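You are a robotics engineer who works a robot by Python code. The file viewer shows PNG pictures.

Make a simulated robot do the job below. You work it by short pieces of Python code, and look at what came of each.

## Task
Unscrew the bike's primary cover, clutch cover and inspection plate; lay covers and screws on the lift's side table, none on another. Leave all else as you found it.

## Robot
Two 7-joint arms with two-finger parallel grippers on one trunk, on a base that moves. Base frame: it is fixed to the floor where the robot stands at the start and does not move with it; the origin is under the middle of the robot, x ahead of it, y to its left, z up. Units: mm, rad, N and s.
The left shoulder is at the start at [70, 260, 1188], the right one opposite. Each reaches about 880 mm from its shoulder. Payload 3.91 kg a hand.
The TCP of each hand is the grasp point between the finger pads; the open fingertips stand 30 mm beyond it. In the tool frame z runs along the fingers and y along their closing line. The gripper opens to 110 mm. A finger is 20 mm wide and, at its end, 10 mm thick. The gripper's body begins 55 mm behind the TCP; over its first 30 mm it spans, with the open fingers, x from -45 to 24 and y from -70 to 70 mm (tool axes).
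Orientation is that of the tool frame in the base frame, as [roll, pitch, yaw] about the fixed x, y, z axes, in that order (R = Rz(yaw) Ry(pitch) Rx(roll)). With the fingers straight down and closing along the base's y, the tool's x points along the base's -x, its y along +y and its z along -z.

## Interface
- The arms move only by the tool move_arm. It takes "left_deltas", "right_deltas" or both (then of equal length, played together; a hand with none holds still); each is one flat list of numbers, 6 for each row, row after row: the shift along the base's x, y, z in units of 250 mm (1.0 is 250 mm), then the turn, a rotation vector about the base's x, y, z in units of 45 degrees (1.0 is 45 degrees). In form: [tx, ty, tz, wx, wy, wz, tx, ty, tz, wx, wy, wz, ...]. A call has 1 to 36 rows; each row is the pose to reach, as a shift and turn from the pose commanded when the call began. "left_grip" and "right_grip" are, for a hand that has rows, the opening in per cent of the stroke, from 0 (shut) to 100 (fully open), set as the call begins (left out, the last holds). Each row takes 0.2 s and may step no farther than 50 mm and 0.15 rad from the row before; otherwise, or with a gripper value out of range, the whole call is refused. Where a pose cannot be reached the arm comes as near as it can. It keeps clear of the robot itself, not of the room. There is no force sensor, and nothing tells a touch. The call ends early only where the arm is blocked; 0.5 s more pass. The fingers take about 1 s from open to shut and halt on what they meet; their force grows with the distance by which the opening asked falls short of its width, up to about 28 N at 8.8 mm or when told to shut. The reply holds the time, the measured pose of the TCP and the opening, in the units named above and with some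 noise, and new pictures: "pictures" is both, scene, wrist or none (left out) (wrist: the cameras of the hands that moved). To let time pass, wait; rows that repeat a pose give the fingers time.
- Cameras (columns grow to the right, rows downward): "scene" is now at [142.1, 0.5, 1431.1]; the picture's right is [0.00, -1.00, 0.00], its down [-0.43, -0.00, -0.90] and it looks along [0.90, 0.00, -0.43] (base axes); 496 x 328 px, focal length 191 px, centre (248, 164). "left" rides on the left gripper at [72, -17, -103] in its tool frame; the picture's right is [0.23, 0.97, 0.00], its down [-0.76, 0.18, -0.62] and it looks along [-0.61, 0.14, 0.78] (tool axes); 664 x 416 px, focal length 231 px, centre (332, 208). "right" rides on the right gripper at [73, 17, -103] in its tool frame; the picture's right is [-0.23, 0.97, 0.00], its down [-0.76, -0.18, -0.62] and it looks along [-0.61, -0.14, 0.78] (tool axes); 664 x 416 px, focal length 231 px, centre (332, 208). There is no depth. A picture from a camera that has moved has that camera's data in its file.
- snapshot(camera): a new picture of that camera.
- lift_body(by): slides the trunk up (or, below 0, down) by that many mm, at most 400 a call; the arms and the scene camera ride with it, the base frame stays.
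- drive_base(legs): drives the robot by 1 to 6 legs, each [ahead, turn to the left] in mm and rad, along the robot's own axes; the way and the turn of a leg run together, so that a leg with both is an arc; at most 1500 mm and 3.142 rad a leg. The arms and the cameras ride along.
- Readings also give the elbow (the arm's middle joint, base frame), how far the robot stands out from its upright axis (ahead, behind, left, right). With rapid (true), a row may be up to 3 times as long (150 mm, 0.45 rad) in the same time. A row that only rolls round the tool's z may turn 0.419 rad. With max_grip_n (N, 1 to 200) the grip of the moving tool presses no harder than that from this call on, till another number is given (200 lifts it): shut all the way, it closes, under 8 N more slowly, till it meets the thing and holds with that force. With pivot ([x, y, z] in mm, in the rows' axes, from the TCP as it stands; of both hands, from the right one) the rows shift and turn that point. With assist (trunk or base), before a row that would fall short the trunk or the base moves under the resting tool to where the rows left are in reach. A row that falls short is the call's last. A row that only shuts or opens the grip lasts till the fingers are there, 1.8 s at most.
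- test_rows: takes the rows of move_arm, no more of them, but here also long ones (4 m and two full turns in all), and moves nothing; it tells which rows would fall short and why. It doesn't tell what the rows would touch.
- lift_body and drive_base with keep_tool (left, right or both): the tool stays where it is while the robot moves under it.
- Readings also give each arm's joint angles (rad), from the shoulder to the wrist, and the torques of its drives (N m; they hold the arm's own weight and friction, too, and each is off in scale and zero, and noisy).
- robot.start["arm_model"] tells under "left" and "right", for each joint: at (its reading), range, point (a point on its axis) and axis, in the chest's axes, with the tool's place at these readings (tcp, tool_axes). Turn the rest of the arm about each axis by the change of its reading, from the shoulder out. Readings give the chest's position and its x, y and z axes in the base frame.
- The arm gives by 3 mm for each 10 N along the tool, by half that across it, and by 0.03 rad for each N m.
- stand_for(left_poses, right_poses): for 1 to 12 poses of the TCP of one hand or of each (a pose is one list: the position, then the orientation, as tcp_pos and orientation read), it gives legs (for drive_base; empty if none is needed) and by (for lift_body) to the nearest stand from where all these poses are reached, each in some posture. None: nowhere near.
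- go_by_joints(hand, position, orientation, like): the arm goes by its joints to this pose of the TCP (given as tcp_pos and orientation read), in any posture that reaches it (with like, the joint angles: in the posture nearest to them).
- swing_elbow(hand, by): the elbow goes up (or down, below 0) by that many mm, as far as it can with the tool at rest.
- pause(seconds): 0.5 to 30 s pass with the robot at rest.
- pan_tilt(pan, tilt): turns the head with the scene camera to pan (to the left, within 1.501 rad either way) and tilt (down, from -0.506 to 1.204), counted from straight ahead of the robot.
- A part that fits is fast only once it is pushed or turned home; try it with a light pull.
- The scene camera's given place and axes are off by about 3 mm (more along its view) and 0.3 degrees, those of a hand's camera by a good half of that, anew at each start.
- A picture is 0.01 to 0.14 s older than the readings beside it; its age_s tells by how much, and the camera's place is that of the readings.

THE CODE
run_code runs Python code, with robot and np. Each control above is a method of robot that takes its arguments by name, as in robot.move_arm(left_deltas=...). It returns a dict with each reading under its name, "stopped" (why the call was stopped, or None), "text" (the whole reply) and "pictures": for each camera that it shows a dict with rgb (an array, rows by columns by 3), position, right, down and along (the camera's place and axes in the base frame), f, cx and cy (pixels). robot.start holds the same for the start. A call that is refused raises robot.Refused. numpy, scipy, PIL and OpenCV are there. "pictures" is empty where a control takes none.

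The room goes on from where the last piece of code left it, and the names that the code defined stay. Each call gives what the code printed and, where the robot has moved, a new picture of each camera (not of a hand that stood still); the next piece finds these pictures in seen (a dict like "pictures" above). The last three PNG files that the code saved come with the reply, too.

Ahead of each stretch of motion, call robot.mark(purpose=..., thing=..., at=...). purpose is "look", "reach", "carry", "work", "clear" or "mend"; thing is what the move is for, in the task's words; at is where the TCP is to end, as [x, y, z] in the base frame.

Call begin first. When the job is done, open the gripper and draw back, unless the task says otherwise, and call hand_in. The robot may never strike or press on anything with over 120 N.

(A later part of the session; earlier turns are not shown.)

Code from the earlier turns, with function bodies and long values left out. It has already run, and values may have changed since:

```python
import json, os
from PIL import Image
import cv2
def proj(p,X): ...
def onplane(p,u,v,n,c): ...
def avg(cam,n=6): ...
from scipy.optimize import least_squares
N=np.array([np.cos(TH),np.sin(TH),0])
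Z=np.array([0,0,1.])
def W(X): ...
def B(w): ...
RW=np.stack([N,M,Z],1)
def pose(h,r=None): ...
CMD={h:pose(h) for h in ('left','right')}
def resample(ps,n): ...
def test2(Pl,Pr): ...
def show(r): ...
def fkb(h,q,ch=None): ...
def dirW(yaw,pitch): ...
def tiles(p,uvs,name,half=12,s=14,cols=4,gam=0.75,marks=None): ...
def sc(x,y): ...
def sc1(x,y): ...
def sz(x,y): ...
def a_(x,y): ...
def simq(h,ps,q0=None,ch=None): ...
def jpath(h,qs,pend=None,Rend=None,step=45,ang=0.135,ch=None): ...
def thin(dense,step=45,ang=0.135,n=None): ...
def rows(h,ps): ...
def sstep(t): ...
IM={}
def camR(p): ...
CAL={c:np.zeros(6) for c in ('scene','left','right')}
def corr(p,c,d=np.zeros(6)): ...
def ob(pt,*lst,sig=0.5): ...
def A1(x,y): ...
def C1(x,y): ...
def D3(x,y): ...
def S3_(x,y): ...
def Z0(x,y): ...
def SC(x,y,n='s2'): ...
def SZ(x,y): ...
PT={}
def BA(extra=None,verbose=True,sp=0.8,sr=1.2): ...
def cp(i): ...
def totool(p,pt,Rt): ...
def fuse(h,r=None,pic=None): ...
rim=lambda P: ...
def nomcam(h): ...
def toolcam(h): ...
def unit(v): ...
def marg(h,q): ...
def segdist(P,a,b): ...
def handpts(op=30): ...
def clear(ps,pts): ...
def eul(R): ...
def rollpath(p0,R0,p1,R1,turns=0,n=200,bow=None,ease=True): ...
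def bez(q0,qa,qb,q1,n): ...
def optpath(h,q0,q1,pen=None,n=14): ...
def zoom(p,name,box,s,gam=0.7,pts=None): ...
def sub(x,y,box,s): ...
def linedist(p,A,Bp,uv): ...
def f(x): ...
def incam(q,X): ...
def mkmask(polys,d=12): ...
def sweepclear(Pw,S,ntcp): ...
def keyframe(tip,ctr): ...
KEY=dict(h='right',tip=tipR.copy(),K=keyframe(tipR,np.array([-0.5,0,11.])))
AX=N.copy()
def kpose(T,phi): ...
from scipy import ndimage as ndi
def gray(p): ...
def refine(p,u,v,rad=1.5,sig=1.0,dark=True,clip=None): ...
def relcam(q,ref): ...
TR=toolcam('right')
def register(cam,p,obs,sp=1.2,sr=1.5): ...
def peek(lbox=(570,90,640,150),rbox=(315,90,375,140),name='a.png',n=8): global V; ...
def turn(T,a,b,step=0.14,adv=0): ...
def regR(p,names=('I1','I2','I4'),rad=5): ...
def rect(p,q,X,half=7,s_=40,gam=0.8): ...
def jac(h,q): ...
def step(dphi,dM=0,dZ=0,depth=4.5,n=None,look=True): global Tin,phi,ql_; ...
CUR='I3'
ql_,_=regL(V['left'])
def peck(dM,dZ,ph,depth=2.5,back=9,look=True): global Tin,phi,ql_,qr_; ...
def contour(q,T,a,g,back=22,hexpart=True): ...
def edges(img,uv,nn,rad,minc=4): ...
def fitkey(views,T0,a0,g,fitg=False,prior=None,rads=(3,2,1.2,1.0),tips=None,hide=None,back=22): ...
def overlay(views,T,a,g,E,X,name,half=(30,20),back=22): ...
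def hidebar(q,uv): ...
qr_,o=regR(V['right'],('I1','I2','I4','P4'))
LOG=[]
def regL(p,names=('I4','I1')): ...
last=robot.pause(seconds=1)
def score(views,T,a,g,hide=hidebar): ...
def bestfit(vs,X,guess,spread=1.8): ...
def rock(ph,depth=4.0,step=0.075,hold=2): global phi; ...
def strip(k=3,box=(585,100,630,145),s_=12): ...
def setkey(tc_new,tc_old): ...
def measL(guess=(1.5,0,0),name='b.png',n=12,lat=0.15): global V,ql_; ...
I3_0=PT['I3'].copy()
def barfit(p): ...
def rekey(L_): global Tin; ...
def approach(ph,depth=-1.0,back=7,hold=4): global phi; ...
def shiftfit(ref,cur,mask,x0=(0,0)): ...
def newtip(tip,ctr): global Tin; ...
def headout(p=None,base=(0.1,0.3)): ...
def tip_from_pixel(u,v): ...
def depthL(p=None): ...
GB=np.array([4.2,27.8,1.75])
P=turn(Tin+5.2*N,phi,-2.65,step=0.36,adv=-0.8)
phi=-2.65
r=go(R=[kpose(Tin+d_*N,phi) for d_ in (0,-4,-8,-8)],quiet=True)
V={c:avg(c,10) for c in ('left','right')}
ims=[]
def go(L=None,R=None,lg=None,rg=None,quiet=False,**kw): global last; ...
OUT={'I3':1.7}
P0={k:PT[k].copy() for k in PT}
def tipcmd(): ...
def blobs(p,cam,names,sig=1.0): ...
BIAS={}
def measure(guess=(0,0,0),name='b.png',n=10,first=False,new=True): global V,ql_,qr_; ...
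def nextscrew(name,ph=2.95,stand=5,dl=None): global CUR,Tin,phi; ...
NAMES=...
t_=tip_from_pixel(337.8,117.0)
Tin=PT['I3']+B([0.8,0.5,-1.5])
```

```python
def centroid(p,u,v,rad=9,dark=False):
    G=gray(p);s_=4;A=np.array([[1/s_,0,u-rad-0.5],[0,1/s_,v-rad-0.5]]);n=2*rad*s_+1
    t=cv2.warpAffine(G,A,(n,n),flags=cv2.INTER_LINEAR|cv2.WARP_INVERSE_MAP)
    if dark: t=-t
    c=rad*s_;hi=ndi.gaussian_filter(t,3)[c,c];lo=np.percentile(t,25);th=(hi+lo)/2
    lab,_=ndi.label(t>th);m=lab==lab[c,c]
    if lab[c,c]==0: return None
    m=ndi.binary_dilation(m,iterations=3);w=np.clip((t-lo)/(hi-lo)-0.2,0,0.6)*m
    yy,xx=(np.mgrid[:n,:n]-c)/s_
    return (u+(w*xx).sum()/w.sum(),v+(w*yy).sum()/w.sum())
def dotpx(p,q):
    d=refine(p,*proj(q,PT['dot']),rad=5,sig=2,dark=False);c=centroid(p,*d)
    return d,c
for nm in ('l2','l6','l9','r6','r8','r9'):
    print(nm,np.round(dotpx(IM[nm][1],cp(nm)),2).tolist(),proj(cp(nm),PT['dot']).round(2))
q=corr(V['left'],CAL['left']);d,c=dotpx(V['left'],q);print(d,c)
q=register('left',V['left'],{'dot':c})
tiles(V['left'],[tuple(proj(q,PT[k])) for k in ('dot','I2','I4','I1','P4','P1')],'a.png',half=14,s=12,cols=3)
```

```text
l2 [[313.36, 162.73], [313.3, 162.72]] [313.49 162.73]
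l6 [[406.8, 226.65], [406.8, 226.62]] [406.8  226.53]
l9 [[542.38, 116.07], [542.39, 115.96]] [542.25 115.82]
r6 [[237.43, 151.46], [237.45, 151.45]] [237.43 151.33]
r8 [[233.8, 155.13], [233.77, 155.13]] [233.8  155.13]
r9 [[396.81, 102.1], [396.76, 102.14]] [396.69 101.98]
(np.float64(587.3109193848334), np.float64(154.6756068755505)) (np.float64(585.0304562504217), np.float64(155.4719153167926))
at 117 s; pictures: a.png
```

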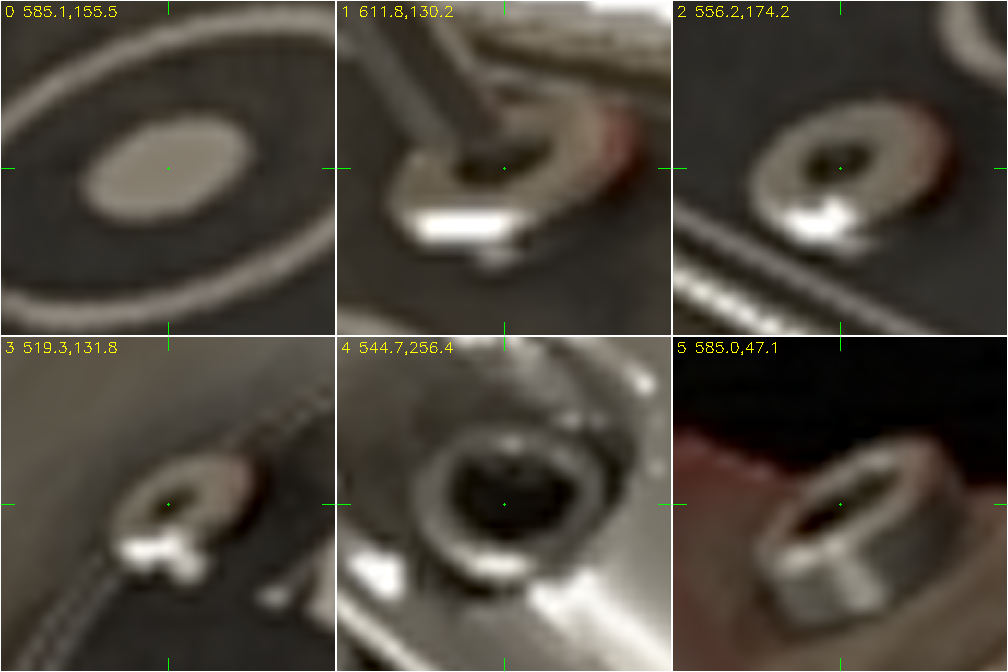

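```python
def blobs(p,cam,names,sig=1.0):
    q=corr(p,CAL[cam]);d,c=dotpx(p,q);d=c or d
    q=register(cam,p,{'dot':d});o={'dot':d}
    for k in names:
        u=proj(q,PT[k])
        if 10<u[0]<654 and 10<u[1]<400:
            f_=refine(p,*u,rad=1.2,sig=sig)
            if np.linalg.norm(np.array(f_)-u)<1.0: o[k]=f_
    X=np.array([PT[k] for k in o]);U=np.array(list(o.values()));sg=np.array([[0.08]]+[[0.4]]*(len(o)-1))
    f=lambda d:np.r_[((proj(corr(p,CAL[cam],d),X)-U)/sg).ravel(),d/np.array([1.2]*3+[1.5]*3)]
    return corr(p,CAL[cam],least_squares(f,np.zeros(6),loss='soft_l1').x),o
def fitkey(views,T0,a0,g,fitg=False,prior=None,rads=(3,2,1.2,1.0),tips=None,hide=None,back=22,extra=None):
    u1=unit(np.cross(a0,Z));u2=np.cross(a0,u1);x=np.zeros(8);g=np.array(g,float)
    def par(x): return T0+x[:3],unit(a0+(x[3]*u1+x[4]*u2)/100),g+(x[5:8] if fitg else 0)
    for rad in rads:
        E=[]
        for q in views:
            uv,nn=contour(q,*par(x),back=back);e,w=edges(np.asarray(q['rgb'],np.float32),uv,nn,rad)
            if hide: w=w*hide(q,uv)
            E.append((e,nn,w))
        def f(x):
            o=[((contour(q,*par(x),back=back)[0]-e)*nn).sum(1)*w/0.3 for q,(e,nn,w) in zip(views,E)]
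            o+=[x[3:5]/1.0,x[5:8]/3,W(x[:3])/(np.array(prior) if prior is not None else 10)]
            if tips: o+=[(proj(q,par(x)[0])-t)/0.1 for q,t in zip(views,tips) if t is not None]
            if extra: o+=[extra(*par(x)[:2])]
            return np.concatenate(o)
        S=least_squares(f,x,loss='cauchy',f_scale=1.5);x=S.x
    C=np.linalg.inv(S.jac.T@S.jac)[:3,:3]
    return (*par(x),np.sqrt(np.diag(RW.T@C@RW)),E)
def measure(name='b.png',n=10,new=True,lat=0.8):
    global V,ql_,qr_
    if new: V={c:avg(c,n) for c in ('left','right')}
    oth=[k for k in ('I1','I2','I3','I4') if k!=CUR and k not in OUT]
    ql_,oL=blobs(V['left'],'left',oth);qr_,oR=blobs(V['right'],'right',oth+['P4'])
    vs=[ql_,qr_];Th=qr_['position']+camR(qr_)@KEY['tc'];a0=CMD['right'][1]@KEY['K'][:,2]
    ex=lambda T,a:W(T-Th)/np.array([0.5,lat,lat]);out=[]
    for d_ in ([0,0,0],[0,0,1],[0,0,-1],[0,1,0],[0,-1,0]):
        f_=fitkey(vs,Th+B(1.3*np.array(d_,float)),a0,GB,hide=hidebar,rads=(2.0,1.3,1.0),extra=ex);out.append((score(vs,*f_[:3])-0.5*np.sum(ex(*f_[:2])**2),f_))
    sc_,(T,a,g,sd,E)=max(out,key=lambda t:t[0])
    if name: overlay(vs,T,a,g,E,PT[CUR],name,half=(40,20))
    pl_=W(onplane(ql_,*proj(ql_,T),N,PT[CUR]@N)-PT[CUR])[1:]
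    print('t',last['time'],'phi %.2f'%phi,'tip',W(T-PT[CUR]).round(2),'hand',W(Th-PT[CUR]).round(2),'plane',pl_.round(2),'axis',W(a)[1:].round(3),'score',round(sc_),'tq',last['right_joint torques'][0])
    LOG.append(dict(t=last['time'],V=V,ql=ql_,qr=qr_,T=T,a=a,cmd=CMD['right'],phi=phi,r=last,pl=pl_,Th=Th))
    KEY['tc']=KEY['tc']+0.4*(incam(qr_,T)-KEY['tc'])*1
    return W(T-PT[CUR])
print(KEY['tc']);e=measure(new=False)
```

```text
[  5.6610166  -88.81939843 225.85504172]
t 117.0 phi 2.95 tip [-5.22  0.25  0.57] hand [-4.34 -0.09 -0.15] plane [-4.14 -1.86] axis [-0.001 -0.002] score 40 tq 9.78
at 117 s; pictures: b.png
```

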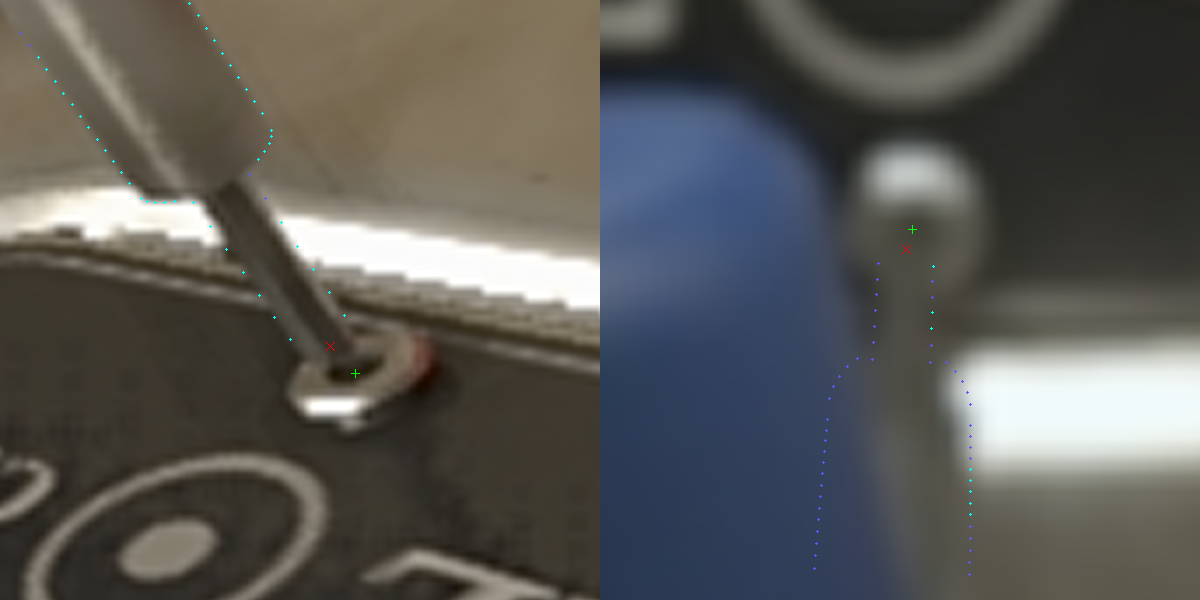

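```python
Tin=tipcmd()-B([-4.4,0.15,0.35])
robot.mark(purpose='work',thing='unscrew the bottom screw of the inspection plate',at=kpose(Tin+3*N,phi)[0].tolist())
r=go(R=[kpose(Tin+d_*N,phi) for d_ in (-2.5,-1,-1,-1)],quiet=True)
e=measure()
zoom(V['left'],'a.png',(590,105,635,150),14)
```

```text
t 117.9 phi 2.95 tip [-2.48 -0.9   0.98] hand [-1.32 -1.06  0.48] plane [-2.96 -0.15] axis [-0.005 -0.008] score 45 tq 10.21
at 118 s; pictures: scene, right, b.png, a.png
```

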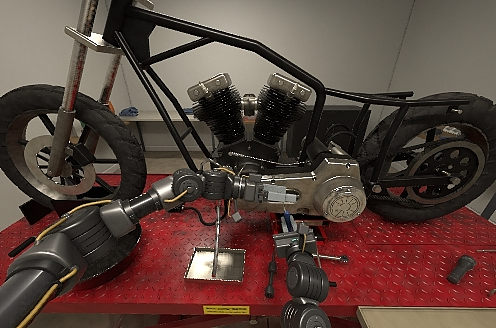

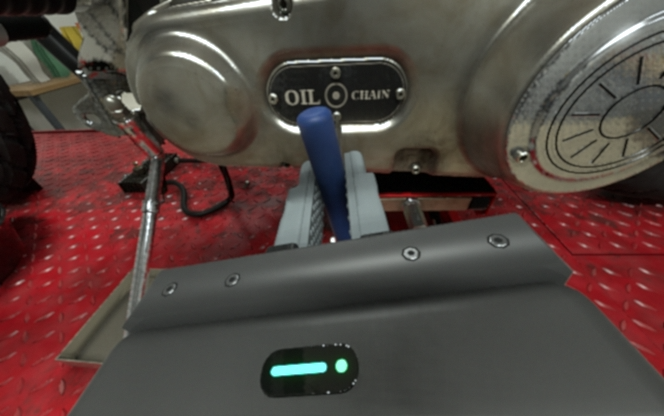

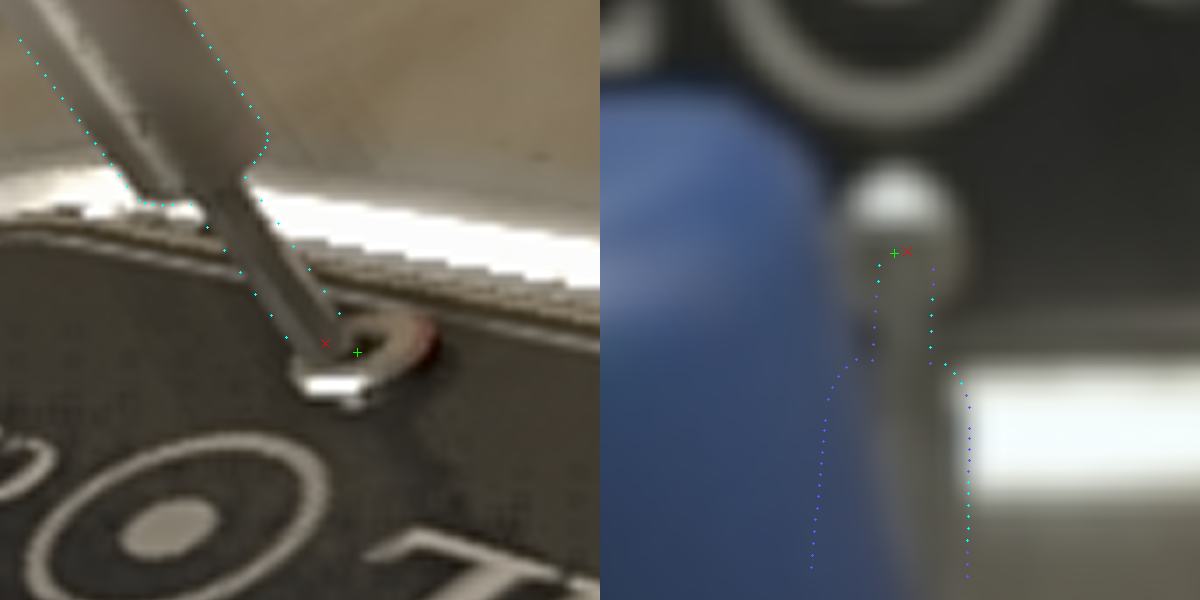

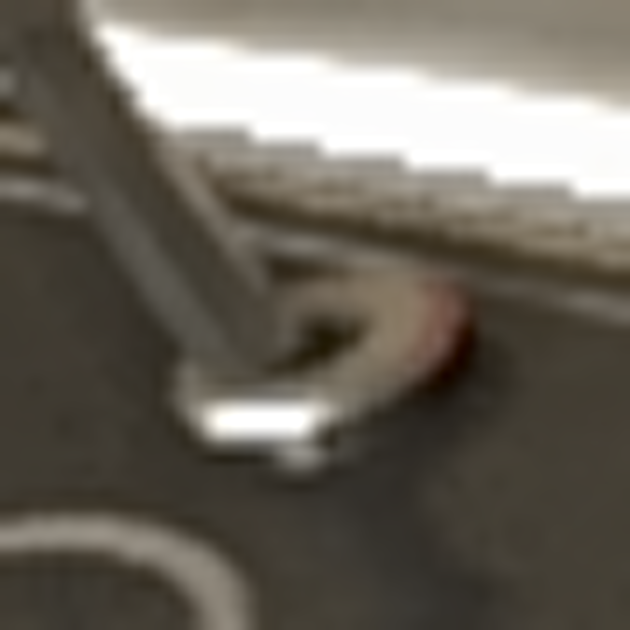

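```python
aC=camR(TR).T@KEY['K'][:,2]
def fixax(s0=231.6): KEY['tc']=KEY['tc']+aC*(s0-KEY['tc']@aC)
print(KEY['tc']@aC);fixax()
def centre(e,gap=0.9,tol=0.33,it=4,gain=0.9):
    global Tin
    for i in range(it):
        eN=0.5*(e[0]+W(LOG[-1]['Th']-PT[CUR])[0]) if not KEY.get('trusthand') else W(LOG[-1]['Th']-PT[CUR])[0]
        Tin=tipcmd()-B([eN,e[1]*gain,e[2]*gain])
        if np.hypot(e[1],e[2])<tol and eN>-gap-0.8: break
        go(R=[kpose(Tin-gap*N,phi)]*3,quiet=True);e=measure();fixax()
    return e
KEY['trusthand']=True
e=centre(e)
zoom(V['left'],'a.png',(590,105,635,150),14)
```

```text
228.14606093559053
t 118.6 phi 2.95 tip [1.67 1.75 0.07] hand [ 2.87  1.1  -0.52] plane [3.08 0.82] axis [ 0.009 -0.   ] score 37 tq 10.15
t 119.3 phi 2.95 tip [ 0.13 -2.17 -0.54] hand [-0.7  -0.87 -0.84] plane [-2.06 -0.49] axis [-0.029 -0.002] score 35 tq 10.01
t 120.2 phi 2.95 tip [-0.19  0.33  0.83] hand [-1.07  0.71  0.51] plane [0.17 0.75] axis [-0.02   0.004] score 37 tq 9.62
t 120.8 phi 2.95 tip [0.86 0.74 0.25] hand [-0.7   0.76  0.01] plane [1.43 0.64] axis [-0.013  0.005] score 35 tq 10.04
at 121 s; pictures: scene, right, b.png, a.png
```

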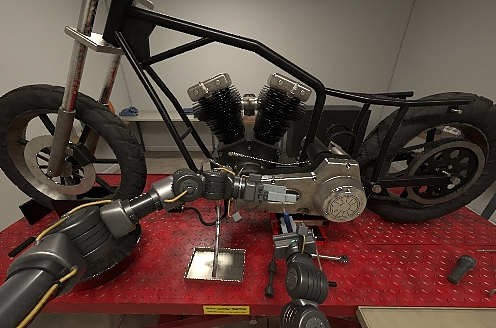

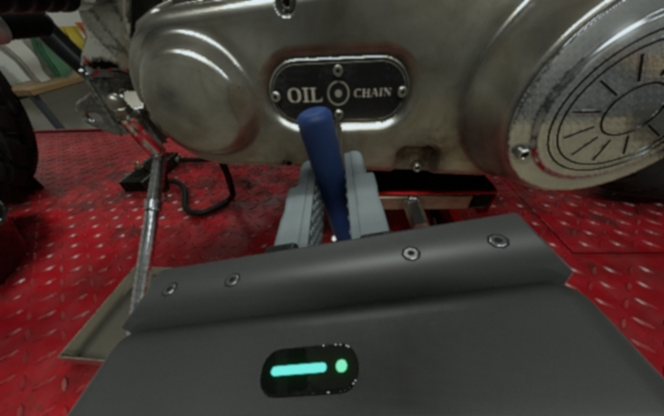

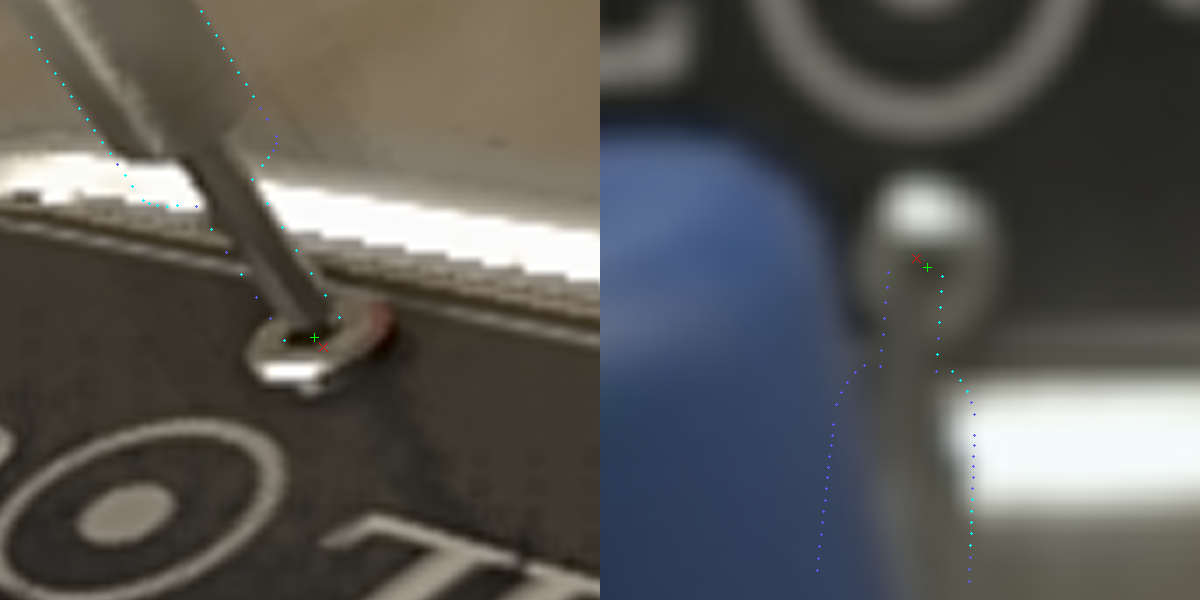

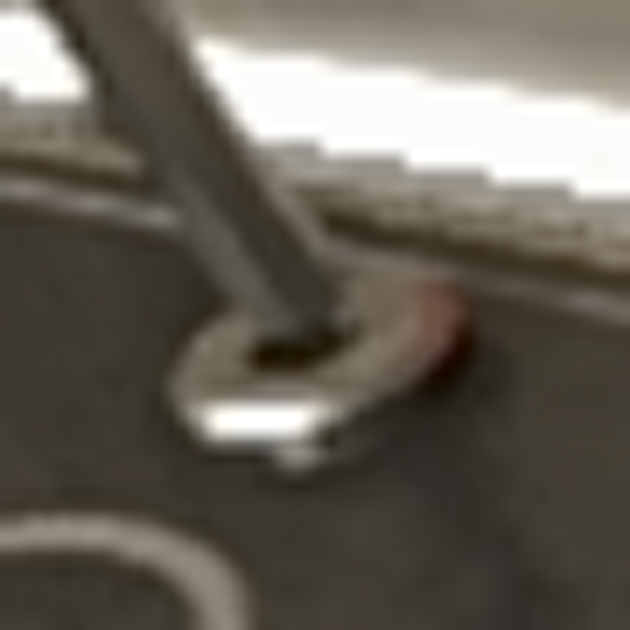

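```python
KEY['tc']=np.array([5.66,-88.8,225.86]);S0_=KEY['tc']@aC;print(S0_)
def fixax(): KEY['tc']=KEY['tc']+aC*(S0_-KEY['tc']@aC)
e=measure(new=False);fixax()
```

```text
228.9534441391286
t 120.8 phi 2.95 tip [-4.81  1.24 -0.01] hand [-3.35  0.97 -0.97] plane [-2.76 -2.26] axis [ 0.001 -0.   ] score 37 tq 10.04
at 121 s; pictures: b.png
```

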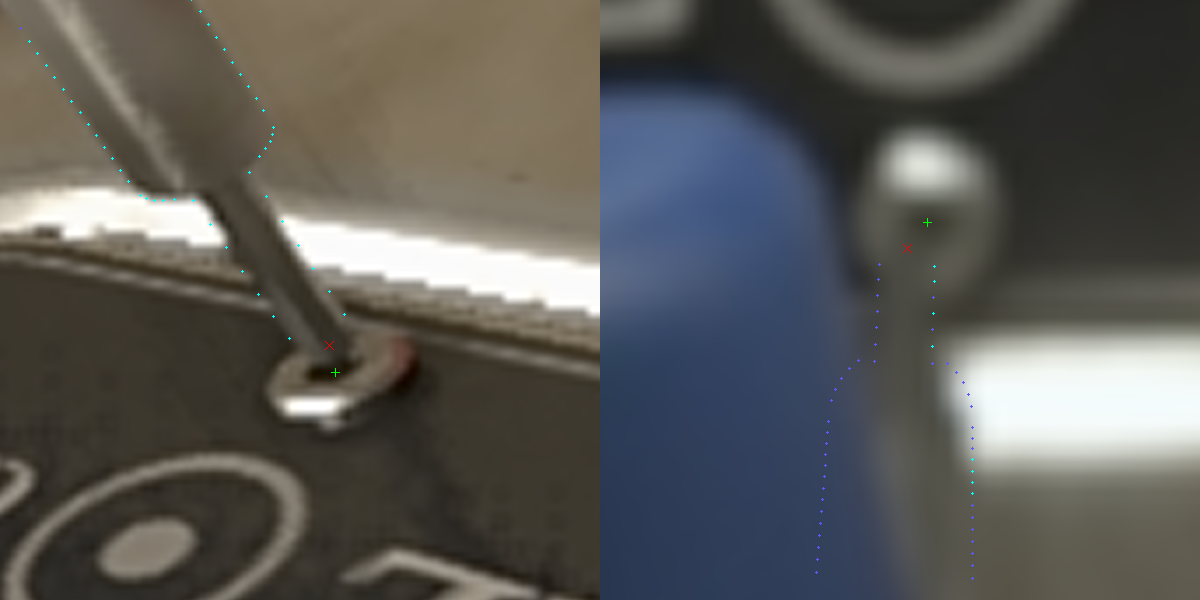

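```python
e=centre(e,it=2,tol=0.4)
zoom(V['left'],'a.png',(590,105,635,150),14)
```

```text
t 121.5 phi 2.95 tip [-2.8   0.57 -0.33] hand [-0.92  0.05 -1.08] plane [-1.74 -1.63] axis [0.005 0.001] score 35 tq 9.7
t 122.2 phi 2.95 tip [-3.53 -0.62 -0.79] hand [-1.75 -0.83 -1.16] plane [-3.57 -2.45] axis [ 0.004 -0.001] score 39 tq 10.43
at 122 s; pictures: scene, b.png, a.png
```

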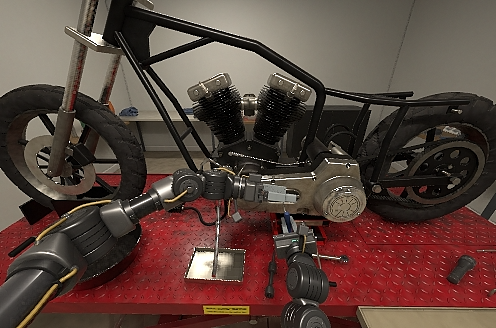

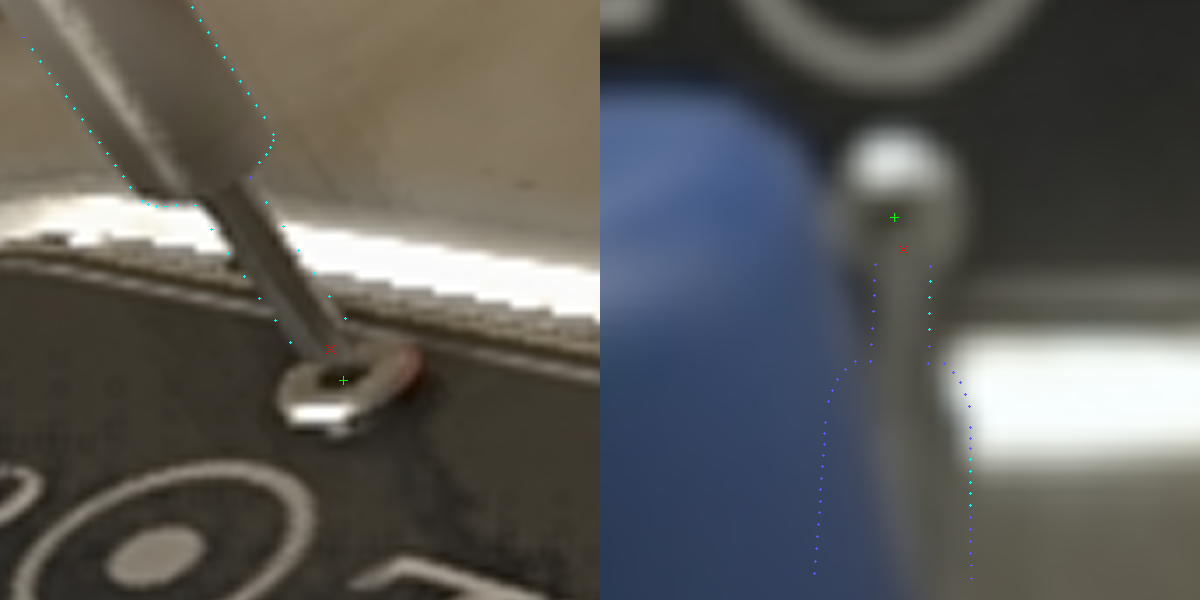

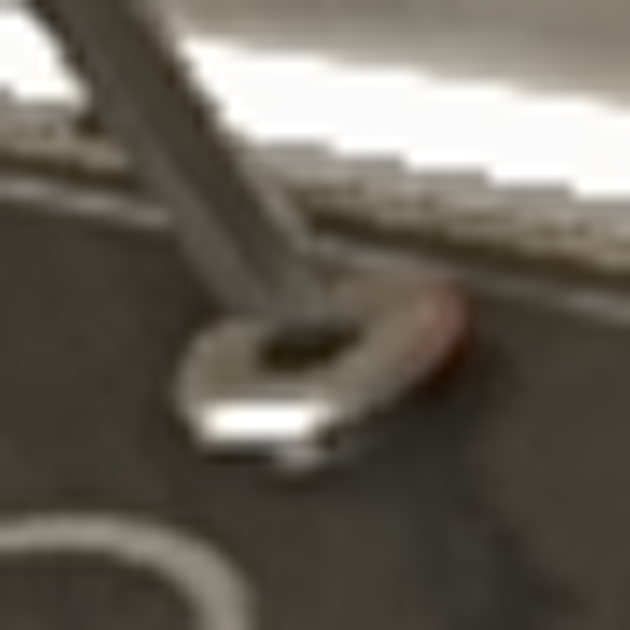

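```python
for s_ in (0.5,0.5,1.0,1.0):
    last=robot.pause(seconds=s_);e=measure();fixax()
```

```text
t 122.7 phi 2.95 tip [-3.29 -0.44 -0.25] hand [-1.83 -0.56 -0.34] plane [-3.18 -1.77] axis [ 0.003 -0.002] score 38 tq 10.06
t 123.2 phi 2.95 tip [-3.37 -0.22 -0.21] hand [-1.8  -0.43 -0.28] plane [-3.03 -1.78] axis [ 0.006 -0.002] score 38 tq 9.88
t 124.2 phi 2.95 tip [-1.02 -0.07 -0.18] hand [-1.73 -0.36 -0.33] plane [-0.91 -0.65] axis [0.015 0.004] score 39 tq 9.98
t 125.2 phi 2.95 tip [-1.2  -0.41 -0.28] hand [-1.72 -0.25 -0.26] plane [-1.39 -0.83] axis [ 0.002 -0.002] score 41 tq 9.93
at 125 s; pictures: scene, b.png
```

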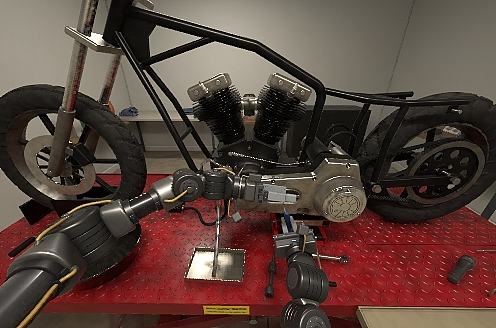

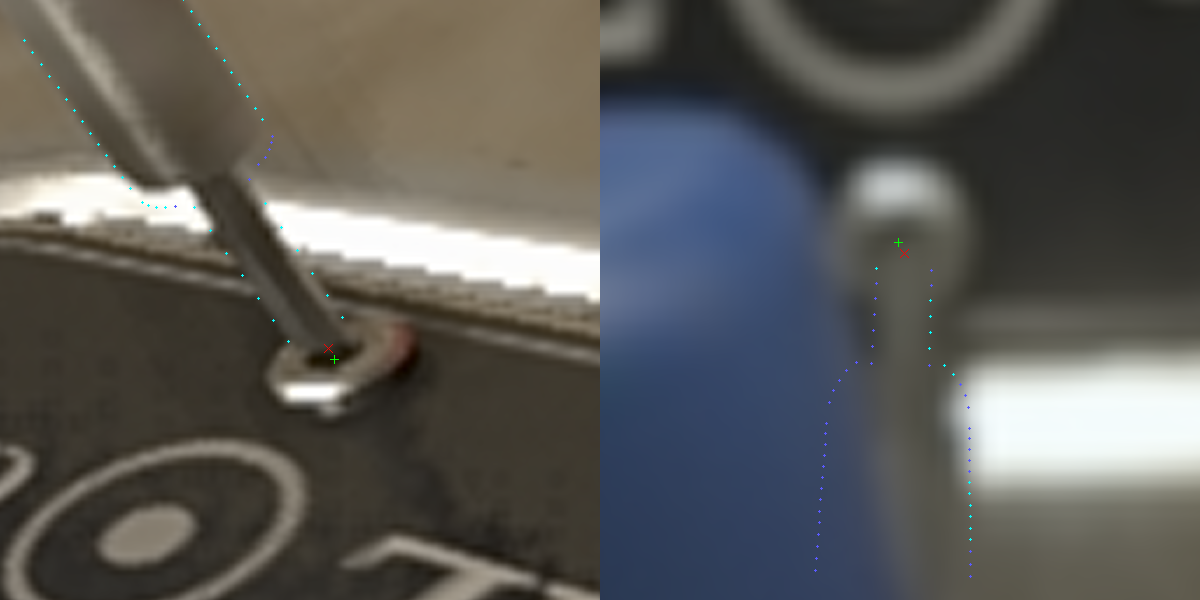

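```python
def settle(s_=0.8):
    global last
    last=robot.pause(seconds=s_)
def seated_report():
    e=measure();fixax();h=W(LOG[-1]['Th']-PT[CUR]);return e,h
Tin=tipcmd()-B([-1.9,-0.3,-0.27])
P=[kpose(Tin+d_*N,phi) for d_ in (-0.7,0.7,2,3.5)]+turn(Tin+3.5*N,phi,phi+0.2,step=0.1)+turn(Tin+3.5*N,phi+0.2,phi-0.35,step=0.11);phi-=0.35
r=go(R=P,quiet=True);settle(0.5)
e,h=seated_report();zoom(V['left'],'a.png',(590,105,635,150),14)
```

```text
t 128.7 phi 2.60 tip [ 0.87 -0.09  0.23] hand [0.8  0.24 0.62] plane [0.61 0.62] axis [ 0.001 -0.007] score 43 tq 11.21
at 129 s; pictures: scene, right, b.png, a.png
```

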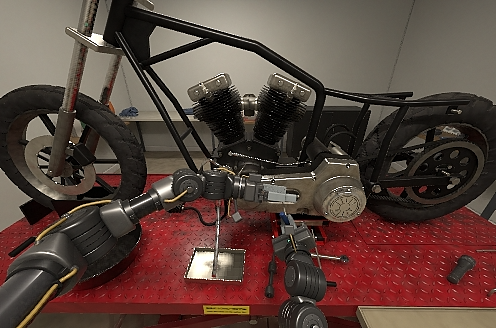

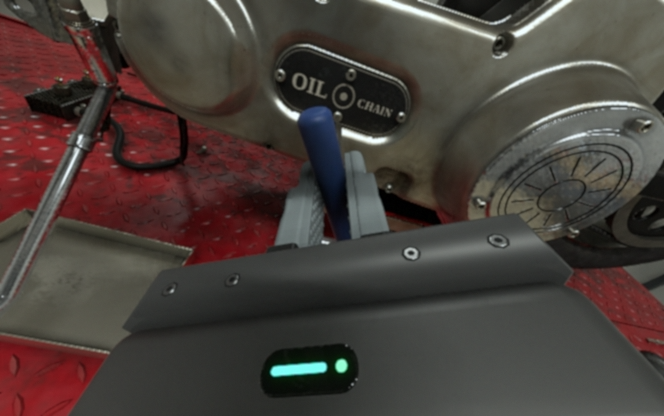

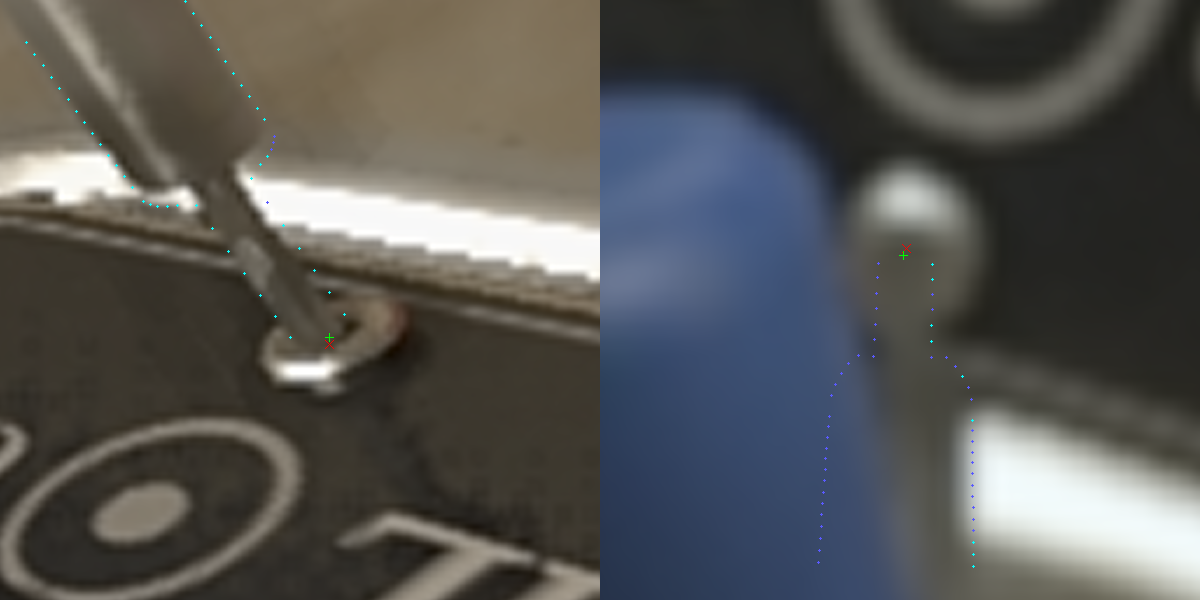

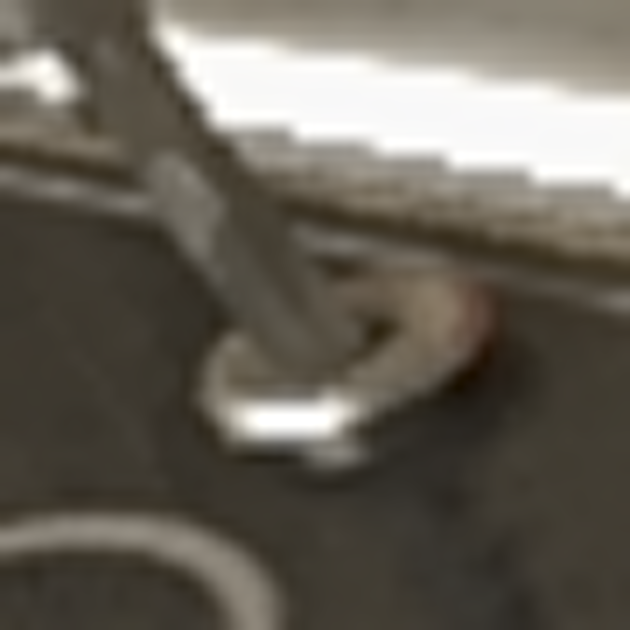

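```python
Tin=Tin+B([0,0.2,-1.0])
P=[kpose(Tin+2.8*N,phi)]+turn(Tin+2.8*N,phi,phi+0.15,step=0.08)+turn(Tin+3.2*N,phi+0.15,phi-0.55,step=0.1);phi-=0.55
r=go(R=P,quiet=True);settle(0.5)
e,h=seated_report();zoom(V['left'],'a.png',(590,105,635,150),14)
```

```text
t 131.9 phi 2.05 tip [-0.1  -1.74  0.55] hand [ 0.69 -0.2  -0.33] plane [-1.83  0.5 ] axis [-0.012  0.006] score 51 tq 12.0
at 132 s; pictures: scene, right, b.png, a.png
```

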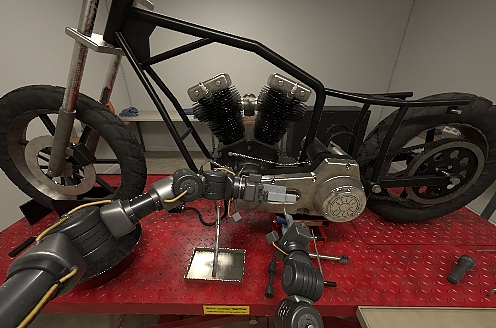

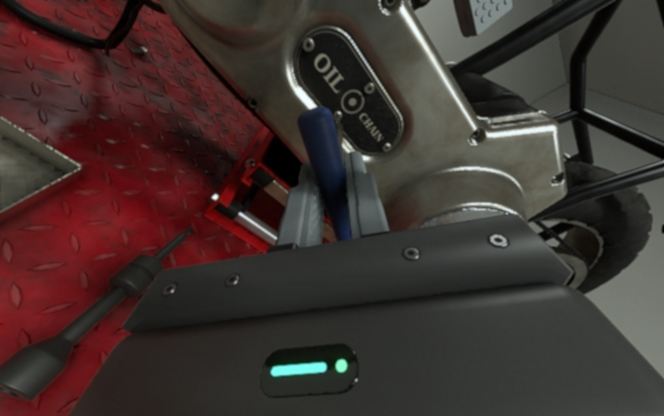

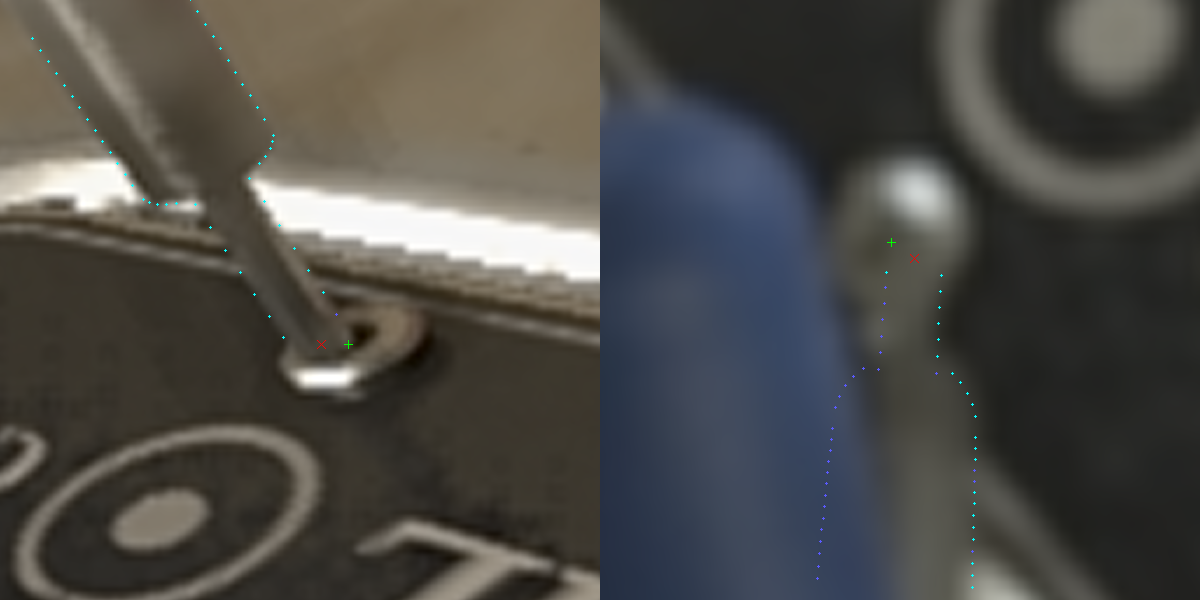

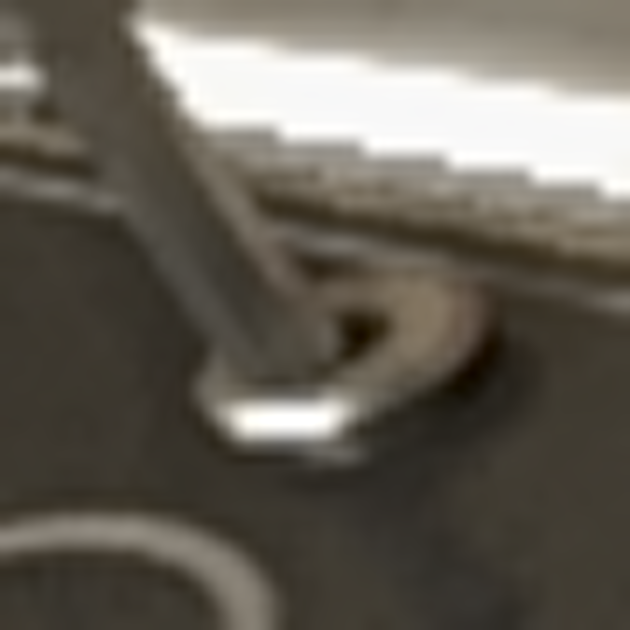

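```python
tc0=np.array([5.66,-88.8,225.86])
for L_ in LOG:
    if L_['t']>=117 and 'qr' in L_:
        Th=L_['qr']['position']+camR(L_['qr'])@tc0;Tc=L_['cmd'][0]+L_['cmd'][1]@KEY['tip'];pt,Rt=pose('right',L_['r'])
        print(L_['t'],round(L_['phi'],2),'cmd',W(Tc-PT['I2']).round(2),'act-cmd',W(Th-Tc).round(2),'read-cmd',W(pt+Rt@KEY['tip']-Tc).round(1),L_['r']['right_joint angles'],L_['r']['right_joint torques'],L_['V']['right']['age_s'])
```

```text
117.0 2.95 cmd [-4.2  0.5 -1.5] act-cmd [-0.16 -0.54  1.38] read-cmd [ 2.5  0.2 -1.7] [0.215, -0.14, -0.436, 2.039, 0.56, -0.665, 2.56] [9.78, -6.16, -2.1, 6.45, -1.06, 0.92, 0.24] 0.021
117.0 2.95 cmd [-4.2  0.5 -1.5] act-cmd [-0.15 -0.58  1.33] read-cmd [ 2.5  0.2 -1.7] [0.215, -0.14, -0.436, 2.039, 0.56, -0.665, 2.56] [9.78, -6.16, -2.1, 6.45, -1.06, 0.92, 0.24] 0.021
117.9 2.95 cmd [-0.8   0.35 -1.85] act-cmd [-0.18 -1.54  2.02] read-cmd [ 1.5 -1.6  1.1] [0.222, -0.136, -0.433, 2.032, 0.555, -0.667, 2.569] [10.21, -6.02, -2.06, 6.2, -1.23, 0.98, 0.29] 0.016
118.6 2.95 cmd [-0.38  1.16 -2.73] act-cmd [ 0.6  -0.25  1.7 ] read-cmd [ 2.9 -0.2 -0.4] [0.222, -0.141, -0.435, 2.025, 0.555, -0.66, 2.567] [10.15, -6.96, -2.21, 6.28, -1.0, 0.96, 0.23] 0.046
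119.3 2.95 cmd [-4.15 -0.42 -2.8 ] act-cmd [ 0.8  -0.91  1.22] read-cmd [ 2.  -0.7  0.5] [0.213, -0.136, -0.433, 2.037, 0.555, -0.663, 2.567] [10.01, -6.48, -2.09, 6.33, -1.07, 0.96, 0.25] 0.043
120.2 2.95 cmd [-4.34  1.53 -2.31] act-cmd [ 0.63 -0.76  1.97] read-cmd [ 3.6 -0.6  1. ] [0.213, -0.143, -0.436, 2.037, 0.56, -0.663, 2.557] [9.62, -6.65, -2.21, 6.63, -1.14, 0.96, 0.26] 0.022
120.8 2.95 cmd [-4.17  1.24 -3.05] act-cmd [ 0.82 -0.26  2.08] read-cmd [ 2.8 -0.4  0.7] [0.213, -0.143, -0.436, 2.035, 0.559, -0.66, 2.56] [10.04, -6.13, -2.18, 6.18, -1.26, 0.98, 0.29] 0.036
120.8 2.95 cmd [-4.17  1.24 -3.05] act-cmd [ 0.82 -0.26  2.08] read-cmd [ 2.8 -0.4  0.7] [0.213, -0.143, -0.436, 2.035, 0.559, -0.66, 2.56] [10.04, -6.13, -2.18, 6.18, -1.26, 0.98, 0.29] 0.036
121.5 2.95 cmd [-1.72  0.12 -3.05] act-cmd [ 0.8  -0.18  1.58] read-cmd [2.2 0.3 1.3] [0.218, -0.14, -0.433, 2.028, 0.553, -0.66, 2.569] [9.7, -6.3, -2.13, 6.71, -1.15, 0.9, 0.25] 0.032
122.2 2.95 cmd [-1.7  -0.39 -2.75] act-cmd [-0.05 -0.75  0.9 ] read-cmd [2.2 0.  0.7] [0.215, -0.136, -0.431, 2.032, 0.552, -0.661, 2.571] [10.43, -7.01, -1.96, 6.42, -1.01, 0.85, 0.23] 0.029
122.7 2.95 cmd [-1.7  -0.39 -2.75] act-cmd [-0.13 -0.57  1.58] read-cmd [2.4 0.2 1.1] [0.216, -0.138, -0.431, 2.032, 0.552, -0.661, 2.569] [10.06, -6.8, -2.08, 6.51, -1.15, 0.91, 0.28] 0.037
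123.2 2.95 cmd [-1.7  -0.39 -2.75] act-cmd [-0.1  -0.48  1.6 ] read-cmd [2.4 0.1 1.1] [0.216, -0.138, -0.431, 2.032, 0.552, -0.661, 2.569] [9.88, -6.54, -2.08, 6.48, -1.12, 0.91, 0.26] 0.044
124.2 2.95 cmd [-1.7  -0.39 -2.75] act-cmd [-0.02 -0.5   1.52] read-cmd [2.4 0.5 1.1] [0.216, -0.138, -0.431, 2.032, 0.552, -0.661, 2.569] [9.98, -6.44, -2.12, 6.48, -1.12, 0.93, 0.27] 0.039
125.2 2.95 cmd [-1.7  -0.39 -2.75] act-cmd [-0.02 -0.5   1.53] read-cmd [2.4 0.5 1.1] [0.216, -0.138, -0.431, 2.032, 0.552, -0.661, 2.569] [9.93, -6.58, -2.08, 6.49, -1.08, 0.92, 0.27] 0.034
128.7 2.6 cmd [ 3.7  -0.09 -2.48] act-cmd [-2.9  -0.54  2.4 ] read-cmd [-1.4 -0.1  1.7] [0.255, -0.096, -0.506, 2.014, 0.66, -0.668, 2.222] [11.21, -5.71, -0.83, 5.12, -1.04, 0.88, 0.26] 0.024
131.9 2.05 cmd [ 3.4   0.11 -3.48] act-cmd [-2.71 -1.23  3.07] read-cmd [-1.2 -0.7  2.8] [0.293, -0.058, -0.593, 2.0, 0.798, -0.672, 1.658] [12.0, -5.92, -0.2, 5.38, -1.24, 1.02, 0.27] 0.025
at 132 s; pictures: none, as the robot has not moved
```

```python
e=measure()
print(W(Tin-PT[CUR]),W(tipcmd()-PT[CUR]))
from PIL import Image
Image.fromarray(np.clip(V['left']['rgb'],0,255).astype(np.uint8)).resize((1328,832),Image.LANCZOS).save('l.png')
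Image.fromarray(np.clip(V['right']['rgb'],0,255).astype(np.uint8)).resize((1328,832),Image.LANCZOS).save('r.png')
```

```text
t 131.9 phi 2.05 tip [ 0.18 -1.61  0.73] hand [ 0.69 -0.82  0.02] plane [-1.47  0.81] axis [-0.008  0.01 ] score 52 tq 12.0
[ 0.19772236  0.10856219 -3.47825926] [ 3.39772236  0.10856219 -3.47825926]
at 132 s; pictures: b.png, l.png, r.png
```

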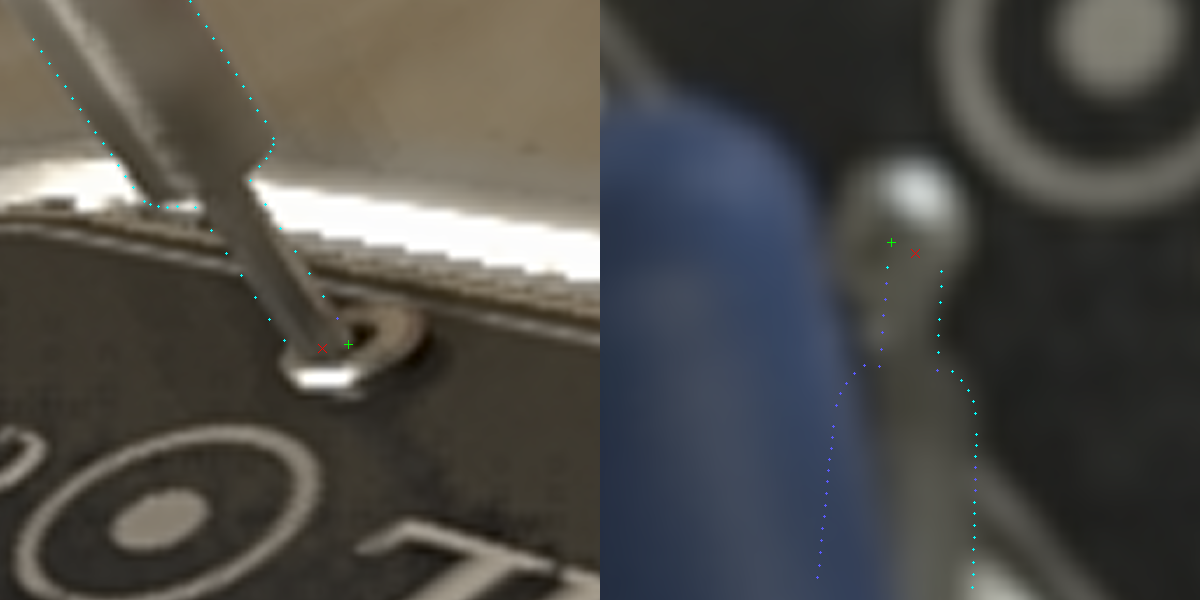

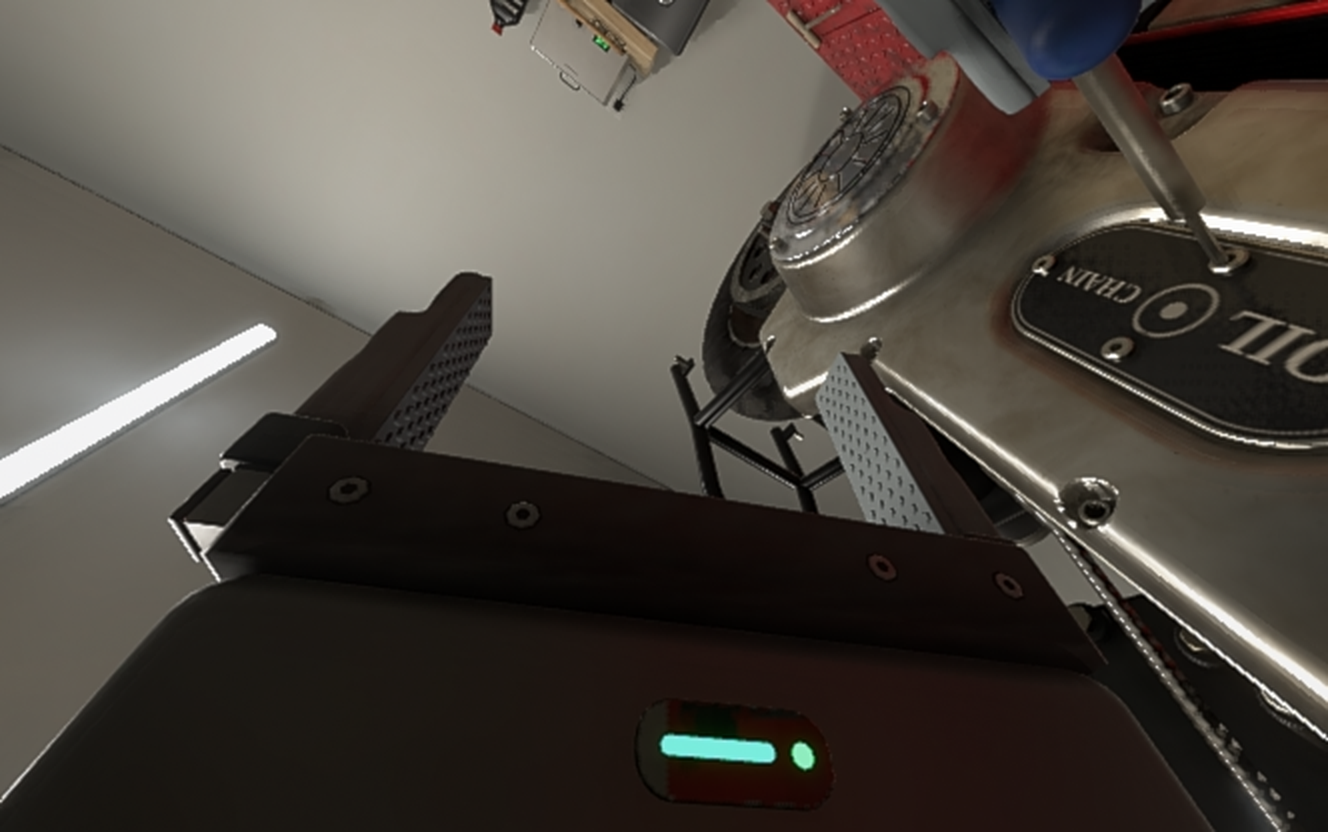

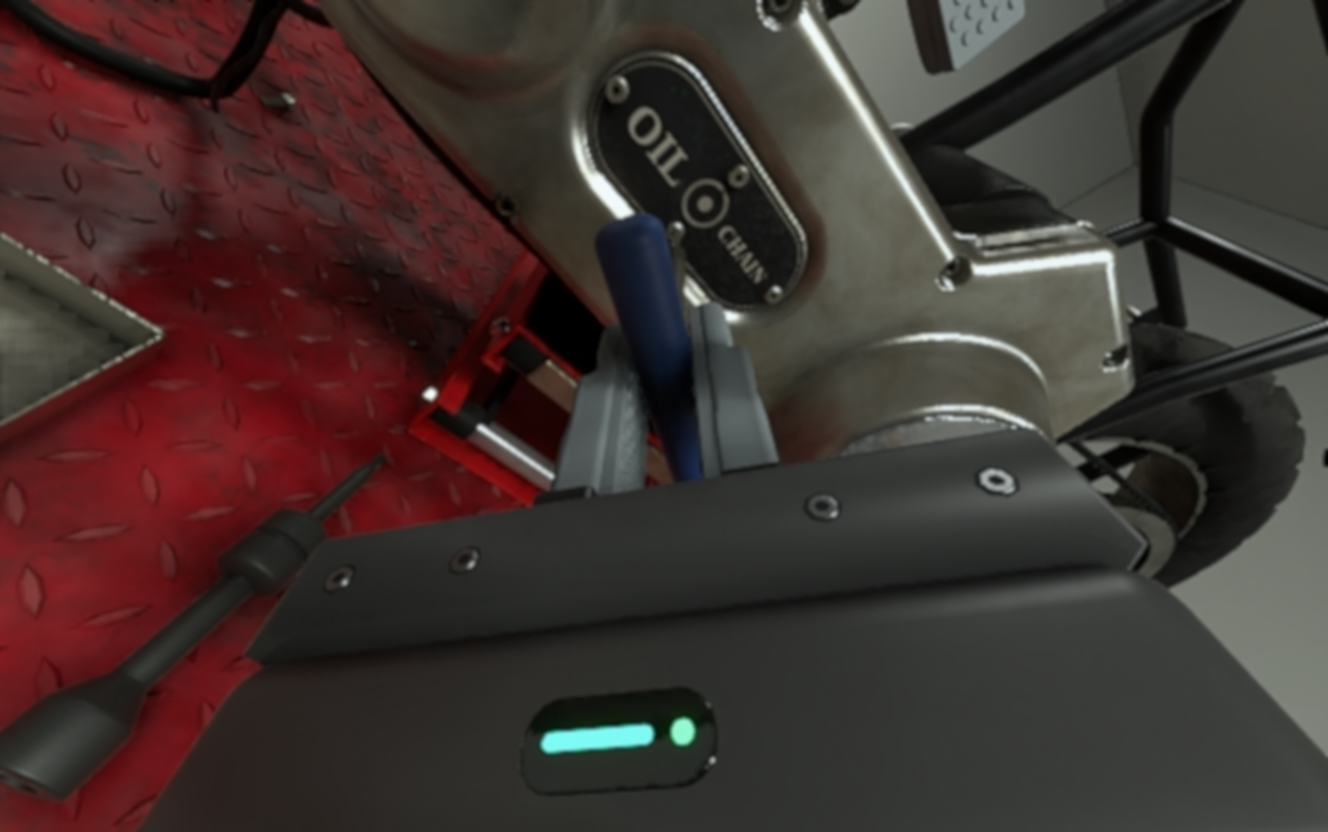

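```python
robot.mark(purpose='reach',thing='bottom screw of the inspection plate with the key',at=kpose(PT['I2'],3.1)[0].tolist())
Tin=PT['I2']+B([0.2,0.1,-2.6])
P=[kpose(tipcmd()-AX*5,phi)]+turn(Tin-2.0*AX,phi,3.1,step=0.36);phi=3.1
P+=[kpose(Tin-1.3*AX,phi)]*2
go(R=P,rapid=True,quiet=True);settle()
e=measure();fixax();print(W(tipcmd()-PT[CUR]))
```

```text
t 134.1 phi 3.10 tip [-2.47 -1.89  0.55] hand [-1.03 -1.48 -0.14] plane [-3.96 -0.59] axis [-0.018 -0.002] score 46 tq 10.22
[-1.1  0.1 -2.6]
at 134 s; pictures: scene, right, b.png
```

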